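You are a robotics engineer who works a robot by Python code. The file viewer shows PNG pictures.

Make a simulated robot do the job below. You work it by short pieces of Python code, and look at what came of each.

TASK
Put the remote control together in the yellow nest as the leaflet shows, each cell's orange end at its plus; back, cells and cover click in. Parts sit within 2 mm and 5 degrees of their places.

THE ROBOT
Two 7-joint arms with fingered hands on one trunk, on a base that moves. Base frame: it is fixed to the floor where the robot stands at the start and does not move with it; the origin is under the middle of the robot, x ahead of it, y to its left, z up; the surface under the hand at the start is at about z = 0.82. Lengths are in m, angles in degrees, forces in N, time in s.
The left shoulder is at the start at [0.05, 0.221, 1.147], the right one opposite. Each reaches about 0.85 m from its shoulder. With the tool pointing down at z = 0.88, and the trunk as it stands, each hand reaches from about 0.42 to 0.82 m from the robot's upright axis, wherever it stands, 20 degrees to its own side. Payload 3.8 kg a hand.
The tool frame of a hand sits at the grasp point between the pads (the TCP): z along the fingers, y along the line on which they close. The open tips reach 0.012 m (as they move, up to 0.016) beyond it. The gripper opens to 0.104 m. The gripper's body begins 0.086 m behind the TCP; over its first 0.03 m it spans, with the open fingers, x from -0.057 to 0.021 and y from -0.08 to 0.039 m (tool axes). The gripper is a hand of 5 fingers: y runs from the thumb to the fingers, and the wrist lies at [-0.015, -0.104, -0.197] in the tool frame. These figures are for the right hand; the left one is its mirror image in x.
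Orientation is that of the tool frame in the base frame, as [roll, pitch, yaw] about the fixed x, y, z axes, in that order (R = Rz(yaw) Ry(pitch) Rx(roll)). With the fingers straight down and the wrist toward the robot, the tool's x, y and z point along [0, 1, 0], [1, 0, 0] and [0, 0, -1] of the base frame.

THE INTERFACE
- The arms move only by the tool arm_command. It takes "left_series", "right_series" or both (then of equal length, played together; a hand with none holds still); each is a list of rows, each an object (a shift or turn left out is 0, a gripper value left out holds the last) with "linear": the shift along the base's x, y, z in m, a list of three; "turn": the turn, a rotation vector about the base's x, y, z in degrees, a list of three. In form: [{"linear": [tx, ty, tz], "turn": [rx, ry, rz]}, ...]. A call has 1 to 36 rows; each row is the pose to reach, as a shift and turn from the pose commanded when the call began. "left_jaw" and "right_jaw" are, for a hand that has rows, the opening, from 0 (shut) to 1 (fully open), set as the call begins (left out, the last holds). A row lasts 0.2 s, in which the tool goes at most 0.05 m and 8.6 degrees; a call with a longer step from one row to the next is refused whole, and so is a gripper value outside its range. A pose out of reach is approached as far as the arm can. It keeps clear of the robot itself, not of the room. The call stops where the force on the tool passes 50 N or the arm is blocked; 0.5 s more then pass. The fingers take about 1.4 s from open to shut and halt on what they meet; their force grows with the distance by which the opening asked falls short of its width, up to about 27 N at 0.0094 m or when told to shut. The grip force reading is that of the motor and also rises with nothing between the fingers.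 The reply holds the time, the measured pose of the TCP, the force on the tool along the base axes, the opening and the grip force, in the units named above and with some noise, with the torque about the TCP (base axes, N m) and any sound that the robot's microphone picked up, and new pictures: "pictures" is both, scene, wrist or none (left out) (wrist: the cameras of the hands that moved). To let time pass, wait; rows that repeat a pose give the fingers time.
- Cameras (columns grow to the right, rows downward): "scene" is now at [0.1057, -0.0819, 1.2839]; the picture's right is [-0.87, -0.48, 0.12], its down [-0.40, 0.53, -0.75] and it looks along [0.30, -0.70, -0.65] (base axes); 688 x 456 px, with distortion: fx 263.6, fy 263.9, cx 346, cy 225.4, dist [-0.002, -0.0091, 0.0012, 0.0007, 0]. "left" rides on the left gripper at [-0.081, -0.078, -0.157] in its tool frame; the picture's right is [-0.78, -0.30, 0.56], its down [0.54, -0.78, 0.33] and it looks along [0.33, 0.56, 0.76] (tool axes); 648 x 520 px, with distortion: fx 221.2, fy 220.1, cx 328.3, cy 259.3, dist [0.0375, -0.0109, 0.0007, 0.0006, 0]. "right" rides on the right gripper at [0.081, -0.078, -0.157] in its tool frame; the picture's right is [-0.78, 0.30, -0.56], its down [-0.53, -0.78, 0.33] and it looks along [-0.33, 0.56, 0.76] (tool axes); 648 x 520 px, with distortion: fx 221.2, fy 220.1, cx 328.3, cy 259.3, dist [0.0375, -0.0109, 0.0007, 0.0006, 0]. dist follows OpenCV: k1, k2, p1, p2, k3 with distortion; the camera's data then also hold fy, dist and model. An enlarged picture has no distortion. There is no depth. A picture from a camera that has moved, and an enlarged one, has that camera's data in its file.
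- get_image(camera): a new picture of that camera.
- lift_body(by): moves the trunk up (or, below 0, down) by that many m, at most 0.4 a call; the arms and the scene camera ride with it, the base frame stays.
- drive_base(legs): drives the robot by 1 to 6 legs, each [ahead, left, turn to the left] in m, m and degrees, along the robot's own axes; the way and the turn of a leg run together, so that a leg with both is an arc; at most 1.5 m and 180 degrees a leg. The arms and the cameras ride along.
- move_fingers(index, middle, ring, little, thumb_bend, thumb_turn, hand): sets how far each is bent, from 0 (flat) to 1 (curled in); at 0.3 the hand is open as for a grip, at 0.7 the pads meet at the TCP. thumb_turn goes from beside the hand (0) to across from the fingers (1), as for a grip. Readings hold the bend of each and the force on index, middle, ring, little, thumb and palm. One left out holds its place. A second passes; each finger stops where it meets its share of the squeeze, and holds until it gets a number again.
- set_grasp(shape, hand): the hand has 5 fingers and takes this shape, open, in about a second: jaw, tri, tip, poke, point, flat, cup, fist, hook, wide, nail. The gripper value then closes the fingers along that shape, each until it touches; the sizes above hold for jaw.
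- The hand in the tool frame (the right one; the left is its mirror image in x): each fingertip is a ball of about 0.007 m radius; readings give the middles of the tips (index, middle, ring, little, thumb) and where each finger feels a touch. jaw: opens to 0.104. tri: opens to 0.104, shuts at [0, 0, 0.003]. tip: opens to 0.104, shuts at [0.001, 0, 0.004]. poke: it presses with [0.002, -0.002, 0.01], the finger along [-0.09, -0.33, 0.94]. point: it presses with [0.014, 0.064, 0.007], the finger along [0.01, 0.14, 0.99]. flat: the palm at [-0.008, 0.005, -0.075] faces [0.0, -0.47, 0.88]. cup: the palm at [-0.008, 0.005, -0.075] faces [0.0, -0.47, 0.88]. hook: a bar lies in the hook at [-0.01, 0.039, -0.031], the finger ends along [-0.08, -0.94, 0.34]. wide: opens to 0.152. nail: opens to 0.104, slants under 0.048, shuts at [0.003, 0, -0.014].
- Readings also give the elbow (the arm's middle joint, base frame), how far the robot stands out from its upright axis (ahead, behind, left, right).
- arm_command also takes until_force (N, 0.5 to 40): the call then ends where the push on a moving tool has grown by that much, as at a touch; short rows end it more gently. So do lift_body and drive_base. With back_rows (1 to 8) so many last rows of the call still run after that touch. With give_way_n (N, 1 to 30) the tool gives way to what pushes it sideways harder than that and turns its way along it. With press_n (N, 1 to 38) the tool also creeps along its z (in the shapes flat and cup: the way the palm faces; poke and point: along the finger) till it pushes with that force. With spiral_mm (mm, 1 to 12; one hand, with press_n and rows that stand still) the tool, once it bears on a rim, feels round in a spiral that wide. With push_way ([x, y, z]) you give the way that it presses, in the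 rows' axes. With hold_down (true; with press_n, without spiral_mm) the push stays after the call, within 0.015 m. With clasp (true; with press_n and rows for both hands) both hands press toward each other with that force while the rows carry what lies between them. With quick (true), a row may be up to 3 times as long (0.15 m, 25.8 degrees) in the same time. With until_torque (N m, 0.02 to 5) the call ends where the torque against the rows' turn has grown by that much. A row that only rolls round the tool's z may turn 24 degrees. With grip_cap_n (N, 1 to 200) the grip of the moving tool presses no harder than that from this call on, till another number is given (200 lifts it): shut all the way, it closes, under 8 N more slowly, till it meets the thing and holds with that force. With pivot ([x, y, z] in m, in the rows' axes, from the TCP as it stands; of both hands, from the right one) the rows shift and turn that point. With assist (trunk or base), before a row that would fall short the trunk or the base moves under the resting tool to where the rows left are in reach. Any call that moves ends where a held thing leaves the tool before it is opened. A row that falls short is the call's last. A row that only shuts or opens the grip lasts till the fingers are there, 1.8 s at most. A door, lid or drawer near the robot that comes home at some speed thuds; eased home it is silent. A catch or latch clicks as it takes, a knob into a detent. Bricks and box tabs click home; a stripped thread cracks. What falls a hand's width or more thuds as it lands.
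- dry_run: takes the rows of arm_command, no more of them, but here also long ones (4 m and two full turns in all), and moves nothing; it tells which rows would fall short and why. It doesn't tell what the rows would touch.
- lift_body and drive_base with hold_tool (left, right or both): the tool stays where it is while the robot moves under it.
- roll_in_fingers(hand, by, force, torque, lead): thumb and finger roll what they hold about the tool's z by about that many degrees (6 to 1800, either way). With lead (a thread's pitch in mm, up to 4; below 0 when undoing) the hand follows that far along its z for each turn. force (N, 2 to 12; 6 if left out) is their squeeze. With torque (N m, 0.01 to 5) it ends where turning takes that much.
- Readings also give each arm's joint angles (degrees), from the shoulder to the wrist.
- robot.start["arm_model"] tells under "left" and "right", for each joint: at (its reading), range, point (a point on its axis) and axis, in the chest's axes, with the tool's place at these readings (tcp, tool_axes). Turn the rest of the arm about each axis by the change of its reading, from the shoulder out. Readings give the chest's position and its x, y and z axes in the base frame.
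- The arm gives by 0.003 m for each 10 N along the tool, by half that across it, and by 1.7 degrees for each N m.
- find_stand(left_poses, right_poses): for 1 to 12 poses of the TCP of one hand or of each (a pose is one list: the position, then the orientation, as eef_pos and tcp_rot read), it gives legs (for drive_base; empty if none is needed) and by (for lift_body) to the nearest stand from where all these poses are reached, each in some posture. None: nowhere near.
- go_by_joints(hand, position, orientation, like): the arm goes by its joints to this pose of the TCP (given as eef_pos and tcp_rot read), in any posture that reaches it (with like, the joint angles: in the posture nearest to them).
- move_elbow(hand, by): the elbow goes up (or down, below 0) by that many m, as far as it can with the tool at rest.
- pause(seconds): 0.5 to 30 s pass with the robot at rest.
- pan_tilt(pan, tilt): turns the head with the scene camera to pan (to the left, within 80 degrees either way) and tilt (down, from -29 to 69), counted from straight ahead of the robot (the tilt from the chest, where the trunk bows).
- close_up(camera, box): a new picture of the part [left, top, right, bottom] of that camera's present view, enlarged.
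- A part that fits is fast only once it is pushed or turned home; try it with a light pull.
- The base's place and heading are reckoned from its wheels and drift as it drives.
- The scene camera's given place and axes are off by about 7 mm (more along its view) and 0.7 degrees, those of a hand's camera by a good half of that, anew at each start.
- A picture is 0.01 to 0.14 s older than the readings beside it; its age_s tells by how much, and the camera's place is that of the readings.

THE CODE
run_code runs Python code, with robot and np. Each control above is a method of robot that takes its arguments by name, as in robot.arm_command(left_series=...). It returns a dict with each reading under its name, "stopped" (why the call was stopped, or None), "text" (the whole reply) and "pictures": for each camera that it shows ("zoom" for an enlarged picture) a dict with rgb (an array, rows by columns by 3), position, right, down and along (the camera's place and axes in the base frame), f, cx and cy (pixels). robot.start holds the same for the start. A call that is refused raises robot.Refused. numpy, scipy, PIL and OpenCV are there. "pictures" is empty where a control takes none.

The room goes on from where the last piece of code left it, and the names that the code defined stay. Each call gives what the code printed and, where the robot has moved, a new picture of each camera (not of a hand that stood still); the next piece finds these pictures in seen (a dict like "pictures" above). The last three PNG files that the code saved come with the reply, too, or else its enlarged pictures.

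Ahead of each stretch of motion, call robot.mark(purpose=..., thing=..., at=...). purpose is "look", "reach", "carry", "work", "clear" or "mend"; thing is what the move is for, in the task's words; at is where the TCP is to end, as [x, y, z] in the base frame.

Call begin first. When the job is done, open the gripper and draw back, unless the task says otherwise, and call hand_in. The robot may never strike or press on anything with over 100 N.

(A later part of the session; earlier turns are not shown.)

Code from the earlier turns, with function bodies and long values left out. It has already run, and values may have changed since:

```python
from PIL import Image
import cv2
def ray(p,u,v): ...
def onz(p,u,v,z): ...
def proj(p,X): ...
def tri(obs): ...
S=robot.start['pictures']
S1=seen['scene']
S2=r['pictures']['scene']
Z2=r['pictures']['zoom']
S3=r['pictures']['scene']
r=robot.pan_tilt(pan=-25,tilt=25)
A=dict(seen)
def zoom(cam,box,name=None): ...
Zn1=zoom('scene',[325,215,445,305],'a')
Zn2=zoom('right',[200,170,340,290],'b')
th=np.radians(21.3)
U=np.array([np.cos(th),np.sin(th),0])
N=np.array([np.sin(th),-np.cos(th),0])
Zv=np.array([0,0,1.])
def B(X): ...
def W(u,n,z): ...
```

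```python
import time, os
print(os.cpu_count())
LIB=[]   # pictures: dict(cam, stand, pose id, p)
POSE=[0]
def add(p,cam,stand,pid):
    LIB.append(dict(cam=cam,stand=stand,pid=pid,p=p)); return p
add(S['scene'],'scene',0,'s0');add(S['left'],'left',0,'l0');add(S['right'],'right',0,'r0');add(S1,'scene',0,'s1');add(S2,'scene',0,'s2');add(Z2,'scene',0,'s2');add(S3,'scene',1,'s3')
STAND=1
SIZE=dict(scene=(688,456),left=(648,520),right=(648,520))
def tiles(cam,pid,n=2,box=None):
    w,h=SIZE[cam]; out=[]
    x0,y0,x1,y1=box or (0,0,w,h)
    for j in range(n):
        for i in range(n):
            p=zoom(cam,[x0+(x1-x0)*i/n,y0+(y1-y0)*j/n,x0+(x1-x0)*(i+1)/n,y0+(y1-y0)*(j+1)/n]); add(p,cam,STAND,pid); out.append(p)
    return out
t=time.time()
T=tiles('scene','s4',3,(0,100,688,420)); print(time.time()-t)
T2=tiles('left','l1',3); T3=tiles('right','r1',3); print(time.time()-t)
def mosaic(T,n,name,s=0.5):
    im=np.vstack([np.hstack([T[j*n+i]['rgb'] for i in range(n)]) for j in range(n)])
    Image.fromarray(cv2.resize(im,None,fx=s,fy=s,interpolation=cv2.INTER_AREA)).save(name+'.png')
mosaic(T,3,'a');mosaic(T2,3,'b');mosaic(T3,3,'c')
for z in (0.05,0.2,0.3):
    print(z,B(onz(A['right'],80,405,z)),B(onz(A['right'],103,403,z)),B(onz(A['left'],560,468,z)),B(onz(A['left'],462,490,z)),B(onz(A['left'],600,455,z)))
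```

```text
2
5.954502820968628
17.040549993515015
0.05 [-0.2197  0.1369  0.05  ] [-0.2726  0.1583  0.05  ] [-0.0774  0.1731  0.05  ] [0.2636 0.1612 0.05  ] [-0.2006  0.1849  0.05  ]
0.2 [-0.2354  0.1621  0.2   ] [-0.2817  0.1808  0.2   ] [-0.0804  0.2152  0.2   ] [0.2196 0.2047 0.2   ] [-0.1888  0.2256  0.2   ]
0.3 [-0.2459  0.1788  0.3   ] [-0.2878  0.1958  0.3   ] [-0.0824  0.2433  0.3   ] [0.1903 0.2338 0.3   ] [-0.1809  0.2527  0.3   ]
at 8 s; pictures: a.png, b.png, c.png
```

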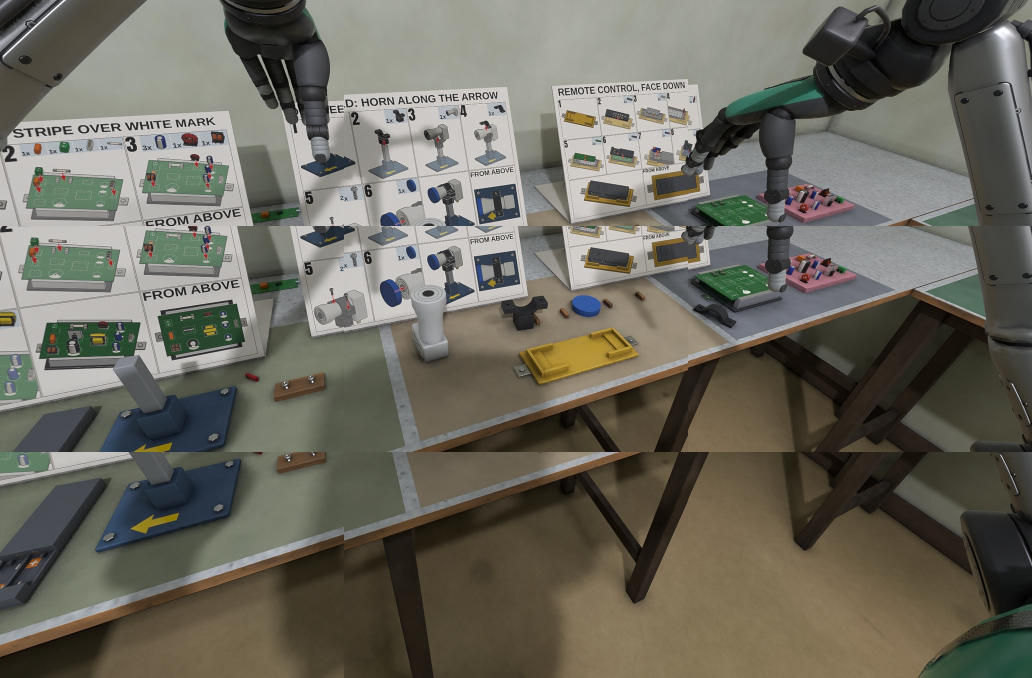

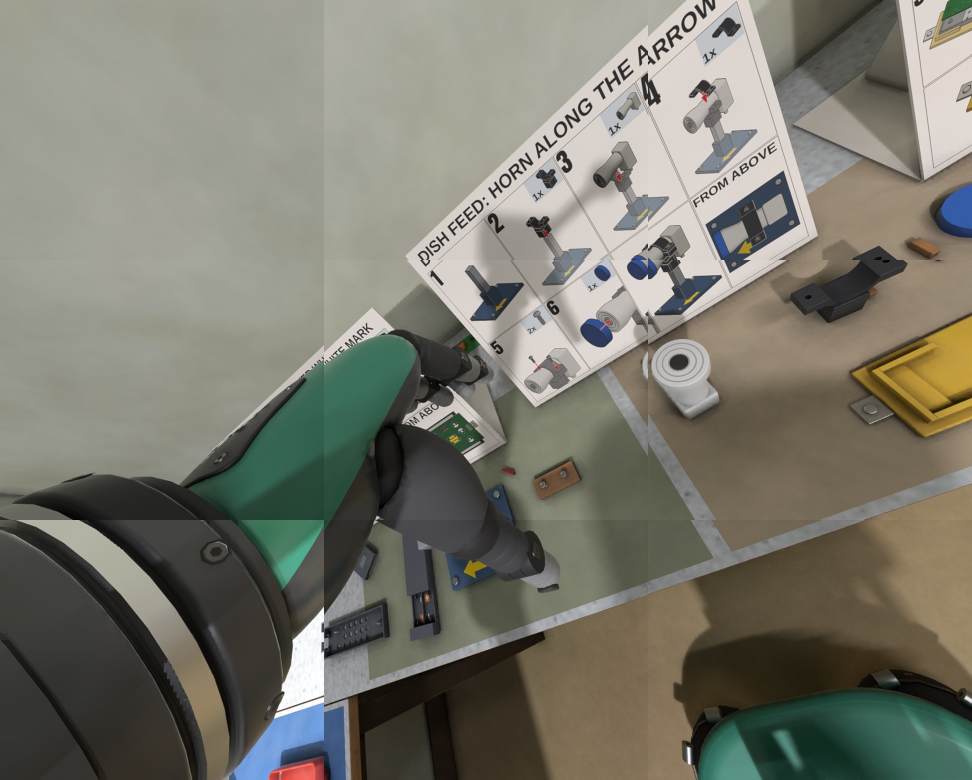

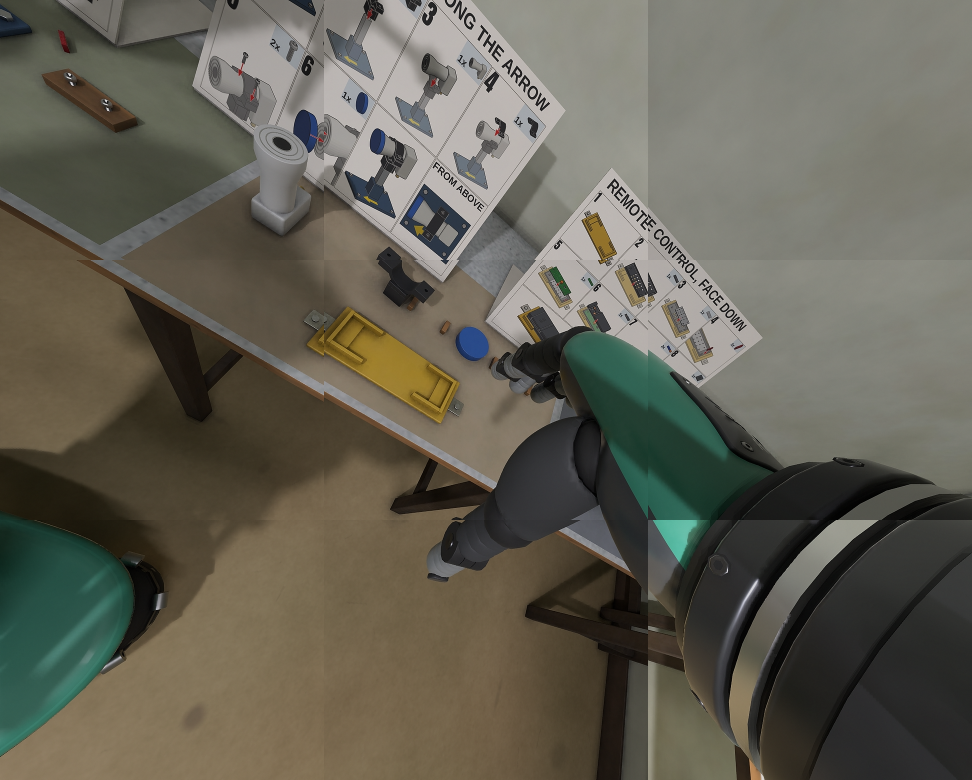

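```python
from scipy.spatial.transform import Rotation as Rot
from scipy.optimize import least_squares
sift=cv2.SIFT_create(nfeatures=2500,contrastThreshold=0.015)
def Kof(p): return np.array([[p['f'],0,p['cx']],[0,p.get('fy',p['f']),p['cy']],[0,0,1]])
def camrays(p,uv):
    uv=np.array(uv,float).reshape(-1,1,2)
    d=np.array(p['dist'],float) if p.get('dist') is not None else np.zeros(5)
    xy=cv2.undistortPointsIter(uv,Kof(p),d,None,None,(cv2.TERM_CRITERIA_COUNT|cv2.TERM_CRITERIA_EPS,30,1e-9))[:,0] if hasattr(cv2,'undistortPointsIter') else cv2.undistortPoints(uv,Kof(p),d)[:,0]
    r=np.c_[xy,np.ones(len(xy))]; return r/np.linalg.norm(r,axis=1)[:,None]
def Rgiven(p):
    M=np.array([p['right'],p['down'],p['along']]).T; u,s,vt=np.linalg.svd(M); return u@vt
def feats(e):
    if 'rays' not in e:
        g=cv2.cvtColor(e['p']['rgb'],cv2.COLOR_RGB2GRAY)
        k,d=sift.detectAndCompute(g,None)
        if d is None or len(k)<3: e['rays']=np.zeros((0,3)); e['des']=np.zeros((0,128),np.float32); e['uv']=np.zeros((0,2)); return
        e['uv']=np.array([q.pt for q in k])-0.25; e['rays']=camrays(e['p'],e['uv']); d=d/(d.sum(1,keepdims=True)+1e-9); e['des']=np.sqrt(d).astype(np.float32)
CAL={c:np.zeros(6) for c in ('scene','left','right')}   # rot(3, rad), trans(3) in the camera frame
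ST={0:np.zeros(3),1:np.zeros(3)}  # stand error: true world = Rz(a)*(X - c) + c + (dx,dy)
STC={0:np.zeros(3),1:np.zeros(3)}
def standT(s,st=None):
    v=(st or ST)[s]; R=Rot.from_rotvec([0,0,v[2]]).as_matrix(); c=STC[s]
    return R, c-R@c+np.array([v[0],v[1],0])
def pose_cal(p,cam,cal=None):
    c=(cal or CAL)[cam]; R=Rgiven(p)
    return R@Rot.from_rotvec(c[:3]).as_matrix(), np.array(p['position'])+R@c[3:]
def pose_w(e,cal=None,st=None):
    R,t=pose_cal(e['p'],e['cam'],cal); Rs,ts=standT(e['stand'],st); return Rs@R,Rs@t+ts
def tri2(o1,d1,o2,d2):
    w=o1-o2; b=(d1*d2).sum(1); d=(d1*w).sum(-1); e=(d2*w).sum(-1); den=1-b*b+1e-12
    s=(b*e-d)/den; t=(e-b*d)/den
    P1=o1+d1*s[:,None];P2=o2+d2*t[:,None]
    n=np.cross(d1,d2); n/=np.linalg.norm(n,axis=1)[:,None]+1e-12
    return (P1+P2)/2,((P1-P2)*n).sum(1),s,t
MATCH={}
def match_pair(i,j,tol=0.02):
    a,b=LIB[i],LIB[j]
    if len(a['des'])<5 or len(b['des'])<5: return None
    D=a['des']@b['des'].T
    j1=D.argmax(1); best=D[np.arange(len(D)),j1]; back=D.argmax(0)
    D[np.arange(len(D)),j1]=-1; sec=D.max(1)
    ok=(np.sqrt(np.maximum(2-2*best,0))<0.75*np.sqrt(np.maximum(2-2*sec,1e-9)))&(back[j1]==np.arange(len(j1)))
    ia=np.nonzero(ok)[0]; ib=j1[ok]
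    if len(ia)<6: return None
    Ra,ta=pose_w(a);Rb,tb=pose_w(b)
    X,g,s,t=tri2(ta,a['rays'][ia]@Ra.T,tb,b['rays'][ib]@Rb.T)
    par=np.arccos(np.clip(((a['rays'][ia]@Ra.T)*(b['rays'][ib]@Rb.T)).sum(1),-1,1))
    good=(s>0.1)&(t>0.1)&(s<3)&(np.abs(g)<tol*np.sqrt((s*s+t*t)/2))&(X[:,2]>0.72)&(X[:,2]<1.2)
    if good.sum()<6: return None
    return ia[good],ib[good]
def match_all(idx=None,tol=0.025):
    for e in LIB: feats(e)
    for i in range(len(LIB)):
        for j in range(i+1,len(LIB)):
            if (i,j) in MATCH or LIB[i]['pid']==LIB[j]['pid']: continue
            if idx is not None and not (i in idx and j in idx): continue
            MATCH[(i,j)]=match_pair(i,j,tol)
t=time.time(); match_all(); print(time.time()-t)
from collections import Counter
c=Counter()
for (i,j),m in MATCH.items():
    if m is not None: c[(LIB[i]['pid'],LIB[j]['pid'])]+=len(m[0])
print(c)
```

```text
4.380899906158447
Counter({('s3', 's4'): 517, ('s4', 'r1'): 509, ('s4', 'l1'): 349, ('s1', 's3'): 228, ('s0', 's2'): 224, ('s1', 's4'): 218, ('s0', 's1'): 185, ('s2', 's4'): 185, ('s1', 's2'): 158, ('s3', 'r1'): 130, ('s0', 's3'): 115, ('l0', 's2'): 114, ('l1', 'r1'): 98, ('s0', 's4'): 82, ('s3', 'l1'): 75, ('s1', 'r1'): 68, ('s2', 's3'): 63, ('r0', 's2'): 62, ('s0', 'r0'): 49, ('s0', 'l1'): 24, ('s0', 'l0'): 23, ('s0', 'r1'): 22, ('s1', 'l1'): 22, ('r0', 's1'): 18, ('l0', 'r0'): 17, ('r0', 's4'): 11, ('l0', 's1'): 9, ('r0', 'l1'): 7})
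at 8 s; pictures: none, as the robot has not moved
```

```python
def solve_cal(stands_free,use=None,verbose=True,maxper=120,st_sig=(0.01,0.01,0.02),pose_sig=(0.0005,0.0002)):
    cams=['scene','left','right']
    items=[(i,j,m) for (i,j),m in MATCH.items() if m is not None and (use is None or use(LIB[i],LIB[j]))]
    rng=np.random.default_rng(0)
    I=[];J=[];RA=[];RB=[];SG=[]
    for i,j,(ia,ib) in items:
        k=rng.permutation(len(ia))[:maxper]
        I+= [i]*len(k);J+=[j]*len(k);RA.append(LIB[i]['rays'][ia[k]]);RB.append(LIB[j]['rays'][ib[k]])
    I=np.array(I);J=np.array(J);RA=np.vstack(RA);RB=np.vstack(RB)
    used=sorted(set(I)|set(J)); pids=sorted({LIB[i]['pid'] for i in used})
    F=np.array([e['p']['f'] for e in LIB])
    Rg=np.array([Rgiven(e['p']) for e in LIB]);tg=np.array([e['p']['position'] for e in LIB])
    ci=np.array([cams.index(e['cam']) for e in LIB]); pi=np.array([pids.index(e['pid']) if e['pid'] in pids else 0 for e in LIB])
    sts=sorted(ST); si=np.array([sts.index(e['stand']) for e in LIB])
    sig=np.r_[[0.007]*3,[0.004,0.004,0.007],[0.0045]*3,[0.0028]*3,[0.0045]*3,[0.0028]*3,list(st_sig)*len(stands_free),([pose_sig[0]]*3+[pose_sig[1]]*3)*len(pids)]
    ns=18+3*len(stands_free)
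    def unpack(x):
        x=x*sig; cal=x[:18].reshape(3,6); st=dict(ST)
        for k,s in enumerate(stands_free): st[s]=x[18+3*k:21+3*k]
        return cal,st,x[ns:].reshape(-1,6)
    def geo(x):
        cal,st,pp=unpack(x)
        c=cal[ci]+pp[pi]
        R=Rg@Rot.from_rotvec(c[:,:3]).as_matrix(); t=tg+np.einsum('nij,nj->ni',Rg,c[:,3:])
        TT=[standT(s,st) for s in sts]; Rs=np.array([a for a,b in TT])[si]; ts=np.array([b for a,b in TT])[si]
        R=Rs@R; t=np.einsum('nij,nj->ni',Rs,t)+ts
        d1=np.einsum('nij,nj->ni',R[I],RA);d2=np.einsum('nij,nj->ni',R[J],RB)
        b=t[J]-t[I]; n1=np.cross(b,d2); n2=np.cross(b,d1)
        e=(d1*n1).sum(1)/np.sqrt((n1*n1).sum(1)/F[I]**2+(n2*n2).sum(1)/F[J]**2)
        return e,t[I],d1,t[J],d2
    def res(x,s):
        e=geo(x)[0]/0.5
        return np.r_[np.sign(e)*np.sqrt(s*s*np.log1p((e/s)**2)),x]
    x=np.zeros(len(sig))
    x[:18]=np.r_[CAL['scene'],CAL['left'],CAL['right']]/sig[:18]
    for k,s in enumerate(stands_free): x[18+3*k:21+3*k]=ST[s]/sig[18+3*k:21+3*k]
    for s in (6,1.5):
        o=least_squares(res,x,args=(s,),max_nfev=15); x=o.x
    cal,st,pp=unpack(x); e,o1,d1,o2,d2=geo(x)
    cov=np.linalg.inv(o.jac.T@o.jac); sd=np.sqrt(np.diag(cov))*sig
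    for k,c in enumerate(cams):
        CAL[c]=cal[k]
        if verbose: print(c,'rot deg',np.degrees(cal[k][:3]).round(2),'mm',(cal[k][3:]*1000).round(1),'sd',np.degrees(sd[6*k:6*k+3]).round(2),(sd[6*k+3:6*k+6]*1000).round(1))
    ST.update(st)
    if verbose:
        print({s:(round(v[0]*1000,1),round(v[1]*1000,1),round(np.degrees(v[2]),2)) for s,v in ST.items() if s in stands_free})
        print('n',len(e),'median px',np.median(np.abs(e)),'pose dev max',np.degrees(np.abs(pp[:,:3]).max()),np.abs(pp[:,3:]).max())
    X,g,s,t=tri2(o1,d1,o2,d2)
    return X,e,np.arccos((d1*d2).sum(1))
t=time.time();X,e,par=solve_cal([1]);print(time.time()-t)
def rayw(p,cam,stand,u,v):
    R,t=pose_w(dict(p=p,cam=cam,stand=stand)); return t,R@camrays(p,[[u,v]])[0]
def triw(obs):
    A_=np.zeros((3,3));b=np.zeros(3);rs=[]
    for p,cam,stand,u,v in obs:
        o,d=rayw(p,cam,stand,u,v);M=np.eye(3)-np.outer(d,d);A_+=M;b+=M@o;rs.append((o,M))
    X=np.linalg.solve(A_,b)
    return X,[round(float(np.linalg.norm(M@(X-o)))*1000,1) for o,M in rs]
def onzw(p,cam,stand,u,v,z):
    o,d=rayw(p,cam,stand,u,v); return o+d*(z-o[2])/d[2]
for n,a,b in [('boltL',(157,326),(82,183)),('boltR',(524,227),(469,438)),('plLF',(149,272),(155,149)),('plLN',(216,376),(58,259)),('plRN',(550,277),(422,484)),('wLF',(173,261),(166,159)),('wLN',(227,340),(91,248)),('wRN',(530,253),(425,453)),('wRF',(465,187),(469,362))]:
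    Y,ee=triw([(Zn1,'scene',1,*a),(Zn2,'right',1,*b)]);print(n,B(Y),ee)
ok=(np.abs(e)<1)&(par>0.25)
Xb=B(X[ok])
import matplotlib; matplotlib.use('Agg'); import matplotlib.pyplot as plt
fig,ax=plt.subplots(2,1,figsize=(11,9)); ax[0].scatter(Xb[:,1],Xb[:,2],c=Xb[:,0],s=4); ax[0].set_xlim(0.45,1.15); ax[0].set_ylim(0.78,1.16);ax[0].grid(); ax[1].scatter(-Xb[:,0],Xb[:,1],c=Xb[:,2],s=4); ax[1].set_xlim(-1,1);ax[1].set_ylim(0.4,1.15);ax[1].grid(); plt.savefig('a.png'); plt.close()
```

```text
scene rot deg [-0.11 -0.19  0.05] mm [-1.8  3.3 12.4] sd [0.04 0.07 0.04] [0.5 1.1 0.8]
left rot deg [ 0.04 -0.16  0.19] mm [-4.1  0.1  1.2] sd [0.08 0.06 0.08] [1.1 1.9 1.5]
right rot deg [-0.08 -0.12 -0.04] mm [ 1.7  0.8 -3.4] sd [0.07 0.07 0.07] [1.6 1.  1.6]
{1: (np.float64(1.2), np.float64(0.9), np.float64(0.47))}
n 3242 median px 0.1520552876646637 pose dev max 0.05233491372776794 0.00022367451948015097
1.3910715579986572
boltL [-0.2572  0.5901  0.8259] [0.1, 0.1]
boltR [-0.4801  0.5912  0.8257] [0.2, 0.2]
plLF [-0.2703  0.6303  0.8234] [0.1, 0.1]
plLN [-0.2709  0.5514  0.8244] [0.1, 0.1]
plRN [-0.468   0.5531  0.8254] [0.1, 0.1]
wLF [-0.2789  0.6208  0.8361] [0.0, 0.0]
wLN [-0.2797  0.559   0.8372] [0.6, 0.6]
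wRN [-0.459   0.5626  0.837 ] [0.4, 0.4]
wRF [-0.4584  0.6222  0.8376] [1.2, 1.2]
Traceback (most recent call last):
  File "code15", line 66, in <module>
    import matplotlib; matplotlib.use('Agg'); import matplotlib.pyplot as plt
    ^^^^^^^^^^^^^^^^^
ModuleNotFoundError: No module named 'matplotlib'
at 8 s; pictures: none, as the robot has not moved
```

```python
def projw(p,cam,stand,X):
    R,t=pose_w(dict(p=p,cam=cam,stand=stand))
    Xc=(np.atleast_2d(np.array(X,float))-t)@R
    x=Xc[:,0]/Xc[:,2];y=Xc[:,1]/Xc[:,2]
    if p.get('dist') is not None:
        k1,k2,p1,p2,k3=p['dist'];r2=x*x+y*y;f=1+k1*r2+k2*r2*r2+k3*r2**3
        x,y=x*f+2*p1*x*y+p2*(r2+2*x*x),y*f+p1*(r2+2*y*y)+2*p2*x*y
    uv=np.c_[p['f']*x+p['cx'],p.get('fy',p['f'])*y+p['cy']]
    uv[Xc[:,2]<=0]=-1e4
    return uv
def ortho(p,cam,stand,u0,u1,n0,n1,z,ppm=4000,grid=0.01,gain=1.0,lab=True):
    # top view as seen from the robot: u grows to the LEFT, n grows upward
    w=int(round((u1-u0)*ppm));h=int(round((n1-n0)*ppm))
    uu,nn=np.meshgrid(u1-(np.arange(w)+0.5)/ppm,n1-(np.arange(h)+0.5)/ppm)
    X=uu.reshape(-1,1)*U+nn.reshape(-1,1)*N+z*Zv
    uv=projw(p,cam,stand,X).reshape(h,w,2).astype(np.float32)
    im=cv2.remap(p['rgb'],uv[...,0],uv[...,1],cv2.INTER_CUBIC)
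    if gain!=1: im=(255*(im/255.)**(1/gain)).astype(np.uint8)
    im=np.ascontiguousarray(im)
    if grid:
        for k in range(int(np.ceil(u0/grid)),int(np.floor(u1/grid))+1):
            x=int(round((u1-k*grid)*ppm)); cv2.line(im,(x,0),(x,8),(255,255,0),1)
            if lab: cv2.putText(im,'%d'%round(k*grid*1000),(x-12,20),0,0.35,(255,255,0),1)
        for k in range(int(np.ceil(n0/grid)),int(np.floor(n1/grid))+1):
            y=int(round((n1-k*grid)*ppm)); cv2.line(im,(0,y),(8,y),(255,255,0),1)
            if lab: cv2.putText(im,'%d'%round(k*grid*1000),(10,y+4),0,0.35,(255,255,0),1)
        for k in range(int(np.ceil(u0/grid)),int(np.floor(u1/grid))+1):
            for l in range(int(np.ceil(n0/grid)),int(np.floor(n1/grid))+1):
                x=int(round((u1-k*grid)*ppm));y=int(round((n1-l*grid)*ppm))
                if 0<=x<w and 0<=y<h: im[y,x]=(255,255,0)
    return im
def save(im,name): Image.fromarray(im).save(name+'.png')
ok=(np.abs(e)<0.7)&(par>0.25); Xb=B(X[ok])
m=(Xb[:,2]>0.87)&(Xb[:,1]>0.76)&(Xb[:,1]<0.95)&(Xb[:,0]>0.1)&(Xb[:,0]<0.6)
def fitplane(P):
    for it in range(5):
        c=np.linalg.lstsq(np.c_[P[:,0],P[:,2]-0.82,np.ones(len(P))],P[:,1],rcond=None)[0]; r=np.c_[P[:,0],P[:,2]-0.82,np.ones(len(P))]@c-P[:,1]; P=P[np.abs(r)<max(2*r.std(),0.002)]
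    return c,r.std(),len(P)
PL={}
for nm,(a,b) in dict(L1=(0.1,0.6),L2=(-0.4,0.04),L3=(-0.9,-0.45)).items():
    m=(Xb[:,2]>0.85)&(Xb[:,1]>0.76)&(Xb[:,1]<0.95)&(Xb[:,0]>a)&(Xb[:,0]<b); PL[nm]=fitplane(Xb[m]); print(nm,PL[nm])
def onleaf(nm,p,cam,stand,u,v):
    o,d=rayw(p,cam,stand,u,v);o=B(o);d=B(d);c=PL[nm][0]
    t=(c[0]*o[0]+c[1]*(o[2]-0.82)+c[2]-o[1])/(d[1]-c[0]*d[0]-c[1]*d[2]); return o+t*d
print('L1',[onleaf('L1',S1,'scene',0,*q) for q in [(83,206),(253,217),(55,329),(243,328)]])
print('L2',[onleaf('L2',S3,'scene',1,*q) for q in [(283,155),(419,152),(285,261),(425,251)]])
print('L3',[onleaf('L3',S3,'scene',1,*q) for q in [(451,151),(569,149),(456,250),(573,242)]])
m=(Xb[:,2]<0.835)&(Xb[:,2]>0.80); print('table z',np.percentile(Xb[m,2],[10,25,50,75]))
Zp=add(zoom('scene',[150,195,210,245],'a'),'scene',1,'s4')
save(ortho(Z2,'scene',0,0.25,0.80,0.5,1.08,0.826,ppm=1600,grid=0.05),'b')
save(ortho(Zp,'scene',1,0.0,0.25,0.88,1.1,0.824,ppm=3000,grid=0.02),'c')
```

```text
L1 (array([-0.0234,  0.5738,  0.7516]), np.float64(0.0040131064456350694), 181)
L2 (array([0.0009, 0.5754, 0.7832]), np.float64(0.0009017724866317854), 469)
L3 (array([-0.0033,  0.5831,  0.7712]), np.float64(0.0009041302054324852), 85)
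L1 [array([0.5465, 0.8921, 1.0871]), array([0.1344, 0.9027, 1.0888]), array([0.545 , 0.7452, 0.831 ]), array([0.1305, 0.7525, 0.8267])]
L2 [array([0.0498, 0.9359, 1.0854]), array([-0.3564,  0.9364,  1.0868]), array([0.0608, 0.786 , 0.8248]), array([-0.359 ,  0.7855,  0.8245])]
L3 [array([-0.457 ,  0.9301,  1.09  ]), array([-0.8804,  0.9322,  1.0912]), array([-0.4556,  0.7765,  0.8266]), array([-0.8758,  0.7764,  0.8241])]
table z [0.8192 0.8207 0.8223 0.8265]
at 8 s; pictures: a.png, b.png, c.png
```

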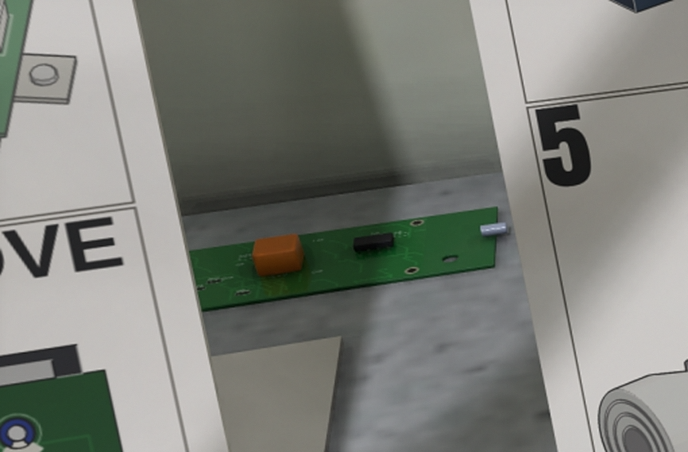

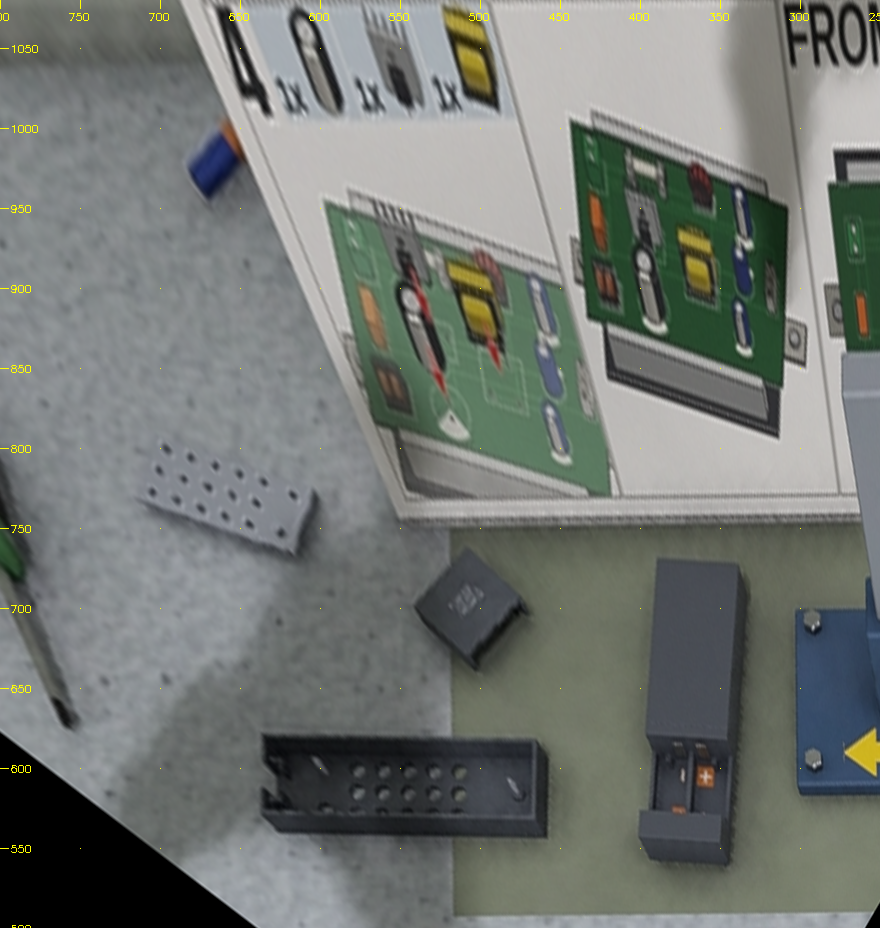

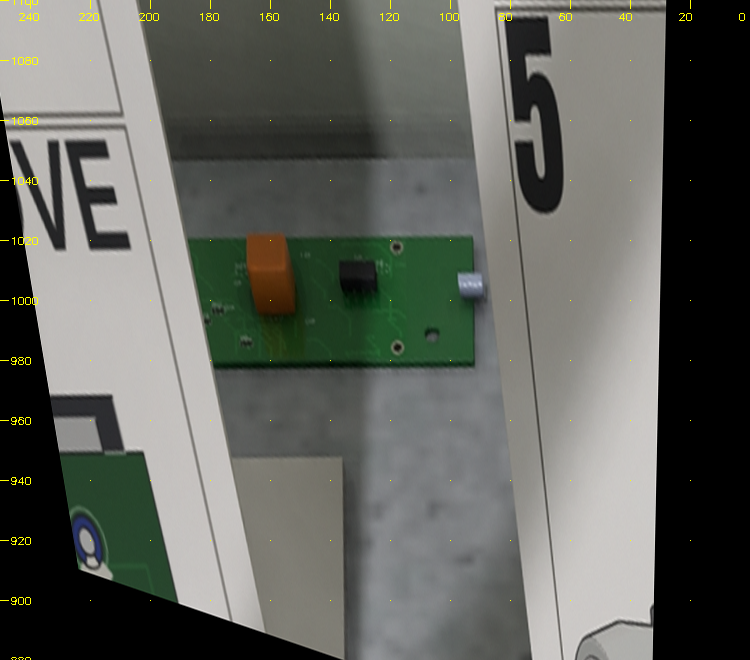

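```python
def Rtool(yaw,tx=0,ty=0):
    # yaw: direction of tool y, degrees from +N toward +U (left). tx: about tool x, ty: about tool y
    a=np.radians(yaw); y=np.cos(a)*N+np.sin(a)*U; z=-Zv; x=np.cross(y,z)
    return np.array([x,y,z]).T@Rot.from_euler('XY',[tx,ty],degrees=True).as_matrix()
def rpy(R): return Rot.from_matrix(R).as_euler('xyz',degrees=True)
def Rof(r): return Rot.from_euler('xyz',r,degrees=True).as_matrix()
def fs(left=None,right=None):
    kw={}
    if left: kw['left_poses']=[list(map(float,np.r_[W(*p),rpy(R)])) for p,R in left]
    if right: kw['right_poses']=[list(map(float,np.r_[W(*p),rpy(R)])) for p,R in right]
    try: r=robot.find_stand(**kw); return r['text']
    except robot.Refused as e: return 'refused '+str(e)
print(rpy(Rtool(0)))
for nm,kw in [('pcb R0',dict(right=[((0.158,1.003,0.83),Rtool(0))])),('pcb R90',dict(right=[((0.158,1.003,0.83),Rtool(90))])),('pcb L-90',dict(left=[((0.158,1.003,0.83),Rtool(-90))])),('cell L',dict(left=[((0.66,0.98,0.825),Rtool(53))])),('cell L ends',dict(left=[((0.66,0.98,0.825),Rtool(-37))])),('shell L',dict(left=[((0.545,0.585,0.828),Rtool(0))])),('shell R180',dict(right=[((0.545,0.585,0.828),Rtool(180))])),('shell L180',dict(left=[((0.545,0.585,0.828),Rtool(180))])),('nest R180',dict(right=[((-0.369,0.591,0.835),Rtool(180))])),('nest L180',dict(left=[((-0.369,0.591,0.835),Rtool(180))]))]:
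    t=time.time();print(nm,fs(**kw),round(time.time()-t,1))
```

```text
[180.    0.   21.3]
pcb R0 legs: [[0.375, 0.3, 0.0]]
by: 0.0 0.6
pcb R90 legs: [[0.375, 0.225, 0.0], [0.0, 0.0, 15.0]]
by: -0.1 0.5
pcb L-90 legs: [[0.375, 0.225, 0.0], [0.0, 0.0, -30.0]]
by: -0.1 0.6
cell L legs: [[0.3, 0.225, 0.0], [0.0, 0.0, -15.0]]
by: -0.1 0.5
cell L ends legs: [[0.375, 0.3, 0.0]]
by: -0.1 0.5
shell L legs: []
by: -0.2 0.2
shell R180 legs: [[0.225, 0.375, 0.0], [0.0, 0.0, 15.0]]
by: -0.1 0.7
shell L180 legs: [[0.225, 0.075, 0.0]]
by: 0.0 0.4
nest R180 legs: [[0.15, 0.0, 0.0]]
by: -0.1 0.3
nest L180 legs: [[0.3, -0.3, 0.0]]
by: 0.0 0.3
at 8 s; pictures: scene
```

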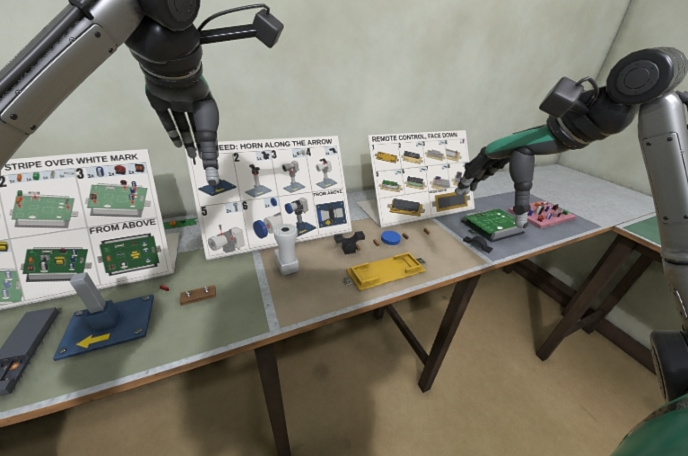

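```python
AM=robot.start['arm_model']
def rodr(a,q):
    Kx=np.array([[0,-a[2],a[1]],[a[2],0,-a[0]],[-a[1],a[0],0]]); return np.eye(3)+np.sin(q)*Kx+(1-np.cos(q))*Kx@Kx
MOD={}
for h in ('left','right'):
    m=AM[h]; ax=np.array(m['axis']); ax/=np.linalg.norm(ax,axis=1)[:,None]
    u_,s_,vt=np.linalg.svd(np.array(m['tool_axes']).T)
    MOD[h]=dict(at=np.array(m['at']),rng=np.array(m['range']),pt=np.array(m['point']),ax=ax,tcp=np.array(m['tcp']),R=u_@vt)
def fk(h,q):
    m=MOD[h];R=np.eye(3);t=np.zeros(3);P=[];Ax=[]
    for k in range(7):
        P.append(R@m['pt'][k]+t);Ax.append(R@m['ax'][k])
        Rk=rodr(m['ax'][k],np.radians(q[k]-m['at'][k])); t=t+R@(m['pt'][k]-Rk@m['pt'][k]); R=R@Rk
    return R@m['tcp']+t,R@m['R'],np.array(P),np.array(Ax)
def chest_of(r):
    u_,s_,vt=np.linalg.svd(np.array(r['chest axes']).T); return np.array(r['chest position']),u_@vt
def chest_at(u,n,yaw,z=1.1526,fwd=0.0074,pitch=8.1):
    a=np.radians(yaw); f=np.cos(a)*N+np.sin(a)*U; l=np.cross(Zv,f)
    return W(u,n,z)+fwd*f, np.array([f,l,Zv]).T@Rot.from_euler('y',pitch,degrees=True).as_matrix()
def ik(h,ch,p,R,q0,iters=60,center=0.0,wq=None):
    c,Rc=ch; pt=Rc.T@(p-c); Rt=Rc.T@R; q=np.array(q0,float); rng=MOD[h]['rng']; mid=rng.mean(1); half=(rng[:,1]-rng[:,0])/2
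    for it in range(iters):
        x,Rx,P,Ax=fk(h,q)
        e=np.r_[pt-x,0.25*Rot.from_matrix(Rt@Rx.T).as_rotvec()]
        if np.linalg.norm(e)<1e-4 and (center==0 or it>iters//2): break
        J=np.vstack([np.cross(Ax,x-P).T,0.25*Ax.T])
        free=np.ones(7,bool)
        for rep in range(3):
            Jf=J*free; Ji=Jf.T@np.linalg.inv(Jf@Jf.T+1e-4*np.eye(6)); dq=Ji@e
            if center and it<iters-8: dq+=free*((np.eye(7)-Ji@Jf)@(-center*((q-mid)/half)**5))
            qn=q+np.degrees(dq); bad=((qn<rng[:,0])&(q<=rng[:,0]+1e-6))|((qn>rng[:,1])&(q>=rng[:,1]-1e-6))
            if not (bad&free).any(): break
            free&=~bad
        s=min(1,0.35/(np.abs(dq).max()+1e-9)); q=np.clip(q+np.degrees(dq)*s,rng[:,0],rng[:,1])
    return q,np.linalg.norm(e)
def margin(h,q): rng=MOD[h]['rng']; return np.minimum(q-rng[:,0],rng[:,1]-q)
def joints_w(h,ch,q):
    x,Rx,P,Ax=fk(h,q); return P@ch[1].T+ch[0]
def ik_best(h,ch,p,R,n=14,seed=0):
    rg=np.random.default_rng(seed); rng=MOD[h]['rng']; out=[]
    for k in range(n):
        q0=MOD[h]['at'] if k==0 else rng[:,0]+(rng[:,1]-rng[:,0])*rg.uniform(0.15,0.85,7)
        q,e=ik(h,ch,p,R,q0,center=0.3)
        if e<5e-4 and not any(np.abs(q-o).max()<15 for o in out): out.append(q)
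    return sorted(out,key=lambda q:-margin(h,q).min())
last=r
ch=chest_of(last)
for h in ('left','right'):
    x,Rx,P,Ax=fk(h,last[h+'_joint angles']); print(ch[0]+ch[1]@x,last[h+'_eef_pos'],rpy(ch[1]@Rx),joints_w(h,ch,last[h+'_joint angles'])[3],last[h+'_elbow'])
t=time.time()
for h in ('left','right'):
  for st in [(0,0,0),(0.1,0.2,0),(0.2,0.2,0),(0.15,0.2,30),(0.15,0.15,60),(0.15,0.15,90),(0.2,0.3,0)]:
    ch=chest_at(*st)
    for q in ik_best(h,ch,W(0.545,0.585,0.831),Rtool(180),n=8)[:3]:
        print(h,st,q.round(0),margin(h,q).min().round(0),'elbow',B(joints_w(h,ch,q)[3]).round(2))
print(time.time()-t)
```

```text
[ 0.1997 -0.5643  1.1398] [0.2008, -0.5672, 1.1398] [-179.9478   -0.018    22.1381] [ 0.3219 -0.2389  1.1452] [0.323, -0.2393, 1.1464]
[-0.2447 -0.5429  1.0985] [-0.2442, -0.5442, 1.0996] [179.994   -0.0015  22.1767] [-0.4019 -0.2897  1.0285] [-0.402, -0.2902, 1.0302]
left (0.1, 0.2, 0) [-49. 131.  15.  83. -51.  86.   5.] 16.0 elbow [0.54 0.43 1.23]
left (0.1, 0.2, 0) [  96.   68. -107.   83.  -79.  107.   15.] 8.0 elbow [0.58 0.38 1.13]
left (0.1, 0.2, 0) [103. -15. 116.  83.  49.  85. -56.] 8.0 elbow [0.27 0.54 1.16]
left (0.2, 0.2, 0) [  97.   62. -108.   93.  -73.  103.   30.] 12.0 elbow [0.67 0.41 1.13]
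left (0.2, 0.2, 0) [-52. 135.  24.  93. -49.  83.  19.] 12.0 elbow [0.62 0.45 1.23]
left (0.2, 0.2, 0) [117. -23. 136.  93.  39.  78. -42.] 0.0 elbow [0.33 0.51 1.22]
left (0.15, 0.2, 30) [  95.    9. -113.   45.  -72.  109.    4.] 6.0 elbow [0.53 0.37 1.12]
left (0.2, 0.3, 0) [-35. 124.  11. 116. -58.  78.  28.] 23.0 elbow [0.66 0.48 1.25]
left (0.2, 0.3, 0) [ 87.  79. -99. 116. -78. 103.  38.] 12.0 elbow [0.7  0.43 1.13]
left (0.2, 0.3, 0) [130. -22. 146. 116.  34.  61. -46.] 1.0 elbow [0.33 0.6  1.27]
right (0.15, 0.15, 60) [ 89.  29. -95.  47. -53.  87.  73.] 28.0 elbow [0.25 0.6  1.1 ]
right (0.15, 0.15, 60) [  76.   27.  -64.   47.  102.  -96. -102.] 19.0 elbow [0.25 0.59 1.06]
right (0.15, 0.15, 60) [ 99. -18. 121.  47.  88. 100.  33.] 5.0 elbow [0.36 0.45 1.14]
right (0.15, 0.15, 90) [ 77.  85. -87.  85. -52.  76.  79.] 39.0 elbow [0.25 0.66 1.13]
right (0.15, 0.15, 90) [-33. 110.   4.  85. -26.  65.  65.] 33.0 elbow [0.29 0.64 1.21]
right (0.15, 0.15, 90) [ 19.  78. -18.  85. -64.  84.  84.] 31.0 elbow [0.24 0.65 1.08]
1.621584177017212
at 8 s; pictures: none, as the robot has not moved
```

```python
def slerp(R0,R1,s): return Rot.from_rotvec(s*Rot.from_matrix(R1@R0.T).as_rotvec()).as_matrix()@R0
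def track(h,ch,q,poses,center=0.15):
    out=[];
    for p,R in poses:
        q,e=ik(h,ch,p,R,q,iters=16,center=center); out.append((q.copy(),e))
    return out
def yawpath(p0,y0,p1,y1,n=20): return [(W(*p0)*(1-s)+W(*p1)*s,Rtool(y0+(y1-y0)*s)) for s in np.linspace(0,1,n+1)[1:]]
def rel(st,f,l,z):
    a=np.radians(st[2]); return (st[0]+f*np.sin(a)+l*np.cos(a),st[1]+f*np.cos(a)-l*np.sin(a),z)
def show(tag,h,ch,o):
    q,e=o[-1]; print(tag,q.round(0),'margin',min(margin(h,a).min() for a,b in o).round(0),margin(h,q).min().round(0),'err',round(max(b for a,b in o),4),'elbow',B(joints_w(h,ch,q)[3]).round(2))
for st in [(0.15,0.2,45),(0.15,0.2,60),(0.2,0.2,60),(0.2,0.25,45),(0.2,0.25,60),(0.15,0.2,75),(0.22,0.28,40)]:
    ch=chest_at(*st)
    o=track('right',ch,MOD['right']['at'],yawpath(rel(st,0.41,-0.43,1.1),st[2],(0.545,0.585,0.93),180)+yawpath((0.545,0.585,0.93),180,(0.545,0.585,0.831),180,4)); show(f'{st} R shell','right',ch,o)
    for y in (72,-18):
        o=track('left',ch,MOD['left']['at'],yawpath(rel(st,0.6,-0.03,1.14),st[2],(0.655,0.765,0.828),y)); show(f'   L pad {y}','left',ch,o)
for st in [(-0.37,0.1,0),(-0.37,0.05,0),(-0.55,0.1,20),(-0.7,0.15,35),(-0.5,0.05,20)]:
    ch=chest_at(*st)
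    for h,p0 in (('right',rel(st,0.41,-0.43,1.1)),('left',rel(st,0.6,-0.03,1.14))):
        for y in (0,90,-90):
            o=track(h,ch,MOD[h]['at'],yawpath(p0,st[2],(-0.369,0.591,0.84),y)); show(f'{st} {h} nest {y}',h,ch,o)
```

```text
(0.15, 0.2, 45) R shell [ -66.  147.   55.   90.  146.  -51. -106.] margin 0.0 0.0 err 0.1207 elbow [0.11 0.67 1.2 ]
   L pad 72 [ 85. -23. -87.   2.  45. -59.  68.] margin 0.0 0.0 err 0.0745 elbow [0.42 0.35 1.09]
   L pad -18 [ 83. -14. -62.   2.  88. -56. -60.] margin 0.0 0.0 err 0.1042 elbow [0.46 0.34 1.09]
(0.15, 0.2, 60) R shell [ -66.  147.   45.   76.  156.  -61. -109.] margin 0.0 0.0 err 0.0342 elbow [0.23 0.66 1.2 ]
   L pad 72 [ 81. -23. -83.  22.  34. -55.  74.] margin 0.0 0.0 err 0.1082 elbow [0.44 0.28 1.08]
   L pad -18 [ 76. -14. -71.  22.  83. -55. -47.] margin 5.0 9.0 err 0.1807 elbow [0.48 0.25 1.05]
(0.2, 0.2, 60) R shell [ -66.  147.   42.   77.  158.  -64. -111.] margin 0.0 0.0 err 0.0007 elbow [0.28 0.66 1.2 ]
   L pad 72 [ 80. -23. -86.  27.  35. -60.  78.] margin 0.0 0.0 err 0.1024 elbow [0.49 0.28 1.07]
   L pad -18 [ 85. -23. -90.  15. 109. -41. -52.] margin 0.0 0.0 err 0.0925 elbow [0.5  0.28 1.09]
(0.2, 0.25, 45) R shell [ -66.  147.   55.   96.  144.  -51. -101.] margin 0.0 0.0 err 0.0856 elbow [0.16 0.72 1.2 ]
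   L pad 72 [ 84. -20. -83.  15.  39. -66.  74.] margin 3.0 3.0 err 0.0345 elbow [0.48 0.4  1.09]
   L pad -18 [ 84. -12. -61.   8.  87. -56. -56.] margin 6.0 6.0 err 0.0223 elbow [0.53 0.38 1.09]
(0.2, 0.25, 60) R shell [ -66.  147.   46.   85.  154.  -58. -104.] margin 0.0 0.0 err 0.0006 elbow [0.28 0.71 1.2 ]
   L pad 72 [ 80. -23. -84.  27.  34. -64.  77.] margin 0.0 0.0 err 0.063 elbow [0.49 0.33 1.07]
   L pad -18 [ 82. -23. -65.   2.  87. -55. -59.] margin 0.0 0.0 err 0.1061 elbow [0.5  0.33 1.09]
(0.15, 0.2, 75) R shell [ -66.  128.   45.   81.  148.  -64. -105.] margin 0.0 0.0 err 0.0 elbow [0.27 0.69 1.18]
   L pad 72 [ 76. -23. -88.  35.  33. -56.  75.] margin 0.0 0.0 err 0.1898 elbow [0.45 0.2  1.05]
   L pad -18 [  85.  -23. -101.   26.  113.  -32.  -48.] margin 0.0 0.0 err 0.1776 elbow [0.46 0.2  1.09]
(0.22, 0.28, 40) R shell [-66. 147.  57. 103. 141. -48. -98.] margin 0.0 0.0 err 0.1026 elbow [0.14 0.74 1.2 ]
   L pad 72 [ 84.   5. -89.  56.  41. -80.  90.] margin 14.0 28.0 err 0.0 elbow [0.6  0.4  1.08]
   L pad -18 [ 75.  15. -66.  52.  80. -56. -32.] margin 16.0 38.0 err 0.0 elbow [0.63 0.35 1.04]
(-0.37, 0.1, 0) right nest 0 [-66. 147.  57. 118.  48. -57. 102.] margin 0.0 0.0 err 0.0514 elbow [-0.73  0.4   1.2 ]
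(-0.37, 0.1, 0) right nest 90 [-66. 147.  53.  98. 136. -30. -58.] margin 0.0 0.0 err 0.0328 elbow [-0.73  0.4   1.2 ]
(-0.37, 0.1, 0) right nest -90 [-66. 147.  64. 112.  85. -84. 165.] margin 0.0 0.0 err 0.1454 elbow [-0.73  0.4   1.21]
(-0.37, 0.1, 0) left nest 0 [ 84.  28. -94. 108.  38. -80.  87.] margin 13.0 35.0 err 0.0 elbow [-0.04  0.41  1.08]
(-0.37, 0.1, 0) left nest 90 [ 100.   -4. -113.   67.   88. -104.  159.] margin 11.0 11.0 err 0.0 elbow [-0.2   0.44  1.15]
(-0.37, 0.1, 0) left nest -90 [ 70.  31. -70.  88.  90. -64. -43.] margin 15.0 51.0 err 0.0 elbow [-0.02  0.38  1.03]
(-0.37, 0.05, 0) right nest 0 [-66. 147.  57. 111.  50. -51.  97.] margin 0.0 0.0 err 0.0639 elbow [-0.73  0.35  1.2 ]
(-0.37, 0.05, 0) right nest 90 [-66. 147.  53.  93. 142. -31. -64.] margin 0.0 0.0 err 0.0577 elbow [-0.73  0.35  1.2 ]
(-0.37, 0.05, 0) right nest -90 [-66. 147.  64. 107.  83. -81. 160.] margin 0.0 0.0 err 0.1599 elbow [-0.73  0.35  1.21]
(-0.37, 0.05, 0) left nest 0 [ 83.  25. -91.  97.  39. -76.  79.] margin 14.0 39.0 err 0.0 elbow [-0.05  0.36  1.07]
(-0.37, 0.05, 0) left nest 90 [  94.   -9. -107.   49.   78. -106.  147.] margin 9.0 9.0 err 0.0 elbow [-0.22  0.38  1.12]
(-0.37, 0.05, 0) left nest -90 [ 72.  24. -67.  73.  92. -68. -51.] margin 15.0 47.0 err 0.0 elbow [-0.06  0.35  1.03]
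(-0.55, 0.1, 20) right nest 0 [-66. 147.  59. 114.  54. -63. 113.] margin 0.0 0.0 err 0.0828 elbow [-0.78  0.5   1.2 ]
(-0.55, 0.1, 20) right nest 90 [-66. 147.  53.  99. 116. -22. -23.] margin 0.0 0.0 err 0.0333 elbow [-0.79  0.5   1.2 ]
(-0.55, 0.1, 20) right nest -90 [-66. 147.  64. 103.  96. -83. 172.] margin 0.0 0.0 err 0.1662 elbow [-0.78  0.5   1.21]
(-0.55, 0.1, 20) left nest 0 [ 78.  32. -86. 103.  42. -65.  58.] margin 14.0 41.0 err 0.0 elbow [-0.12  0.26  1.06]
(-0.55, 0.1, 20) left nest 90 [  97.    0. -108.   71.   72. -102.  141.] margin 12.0 13.0 err 0.0 elbow [-0.25  0.35  1.13]
(-0.55, 0.1, 20) left nest -90 [ 73.  19. -68.  66.  98. -79. -71.] margin 16.0 36.0 err 0.0 elbow [-0.17  0.29  1.04]
(-0.7, 0.15, 35) right nest 0 [-66. 147.  61. 111.  58. -66. 121.] margin 0.0 0.0 err 0.119 elbow [-0.82  0.6   1.2 ]
(-0.7, 0.15, 35) right nest 90 [-66. 147.  54. 100.  88. -20.  15.] margin 0.0 0.0 err 0.051 elbow [-0.82  0.6   1.2 ]
(-0.7, 0.15, 35) right nest -90 [-66. 147.  63.  96. 106. -80. 172.] margin 0.0 0.0 err 0.1952 elbow [-0.82  0.6   1.21]
(-0.7, 0.15, 35) left nest 0 [ 76.  34. -80.  96.  53. -56.  31.] margin 14.0 48.0 err 0.0 elbow [-0.24  0.18  1.05]
(-0.7, 0.15, 35) left nest 90 [  94.    7. -104.   76.   60.  -97.  126.] margin 13.0 18.0 err 0.0 elbow [-0.32  0.3   1.12]
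(-0.7, 0.15, 35) left nest -90 [ 79.   9. -69.  42. 101. -91. -95.] margin 16.0 24.0 err 0.0 elbow [-0.32  0.28  1.06]
(-0.5, 0.05, 20) right nest 0 [-66. 147.  56. 108.  54. -62. 108.] margin 0.0 0.0 err 0.048 elbow [-0.74  0.45  1.2 ]
(-0.5, 0.05, 20) right nest 90 [-66. 147.  50.  88. 137. -27. -47.] margin 0.0 0.0 err 0.0131 elbow [-0.74  0.45  1.2 ]
(-0.5, 0.05, 20) right nest -90 [-66. 147.  62.  99.  93. -85. 170.] margin 0.0 0.0 err 0.1376 elbow [-0.73  0.45  1.2 ]
(-0.5, 0.05, 20) left nest 0 [ 80.  18. -86.  88.  42. -65.  57.] margin 14.0 41.0 err 0.0 elbow [-0.12  0.25  1.06]
(-0.5, 0.05, 20) left nest 90 [  89.  -17. -100.   41.   62. -103.  129.] margin 6.0 6.0 err 0.0 elbow [-0.29  0.31  1.1 ]
(-0.5, 0.05, 20) left nest -90 [ 78.   3. -67.  43.  96. -79. -77.] margin 16.0 26.0 err 0.0 elbow [-0.19  0.28  1.06]
at 8 s; pictures: none, as the robot has not moved
```

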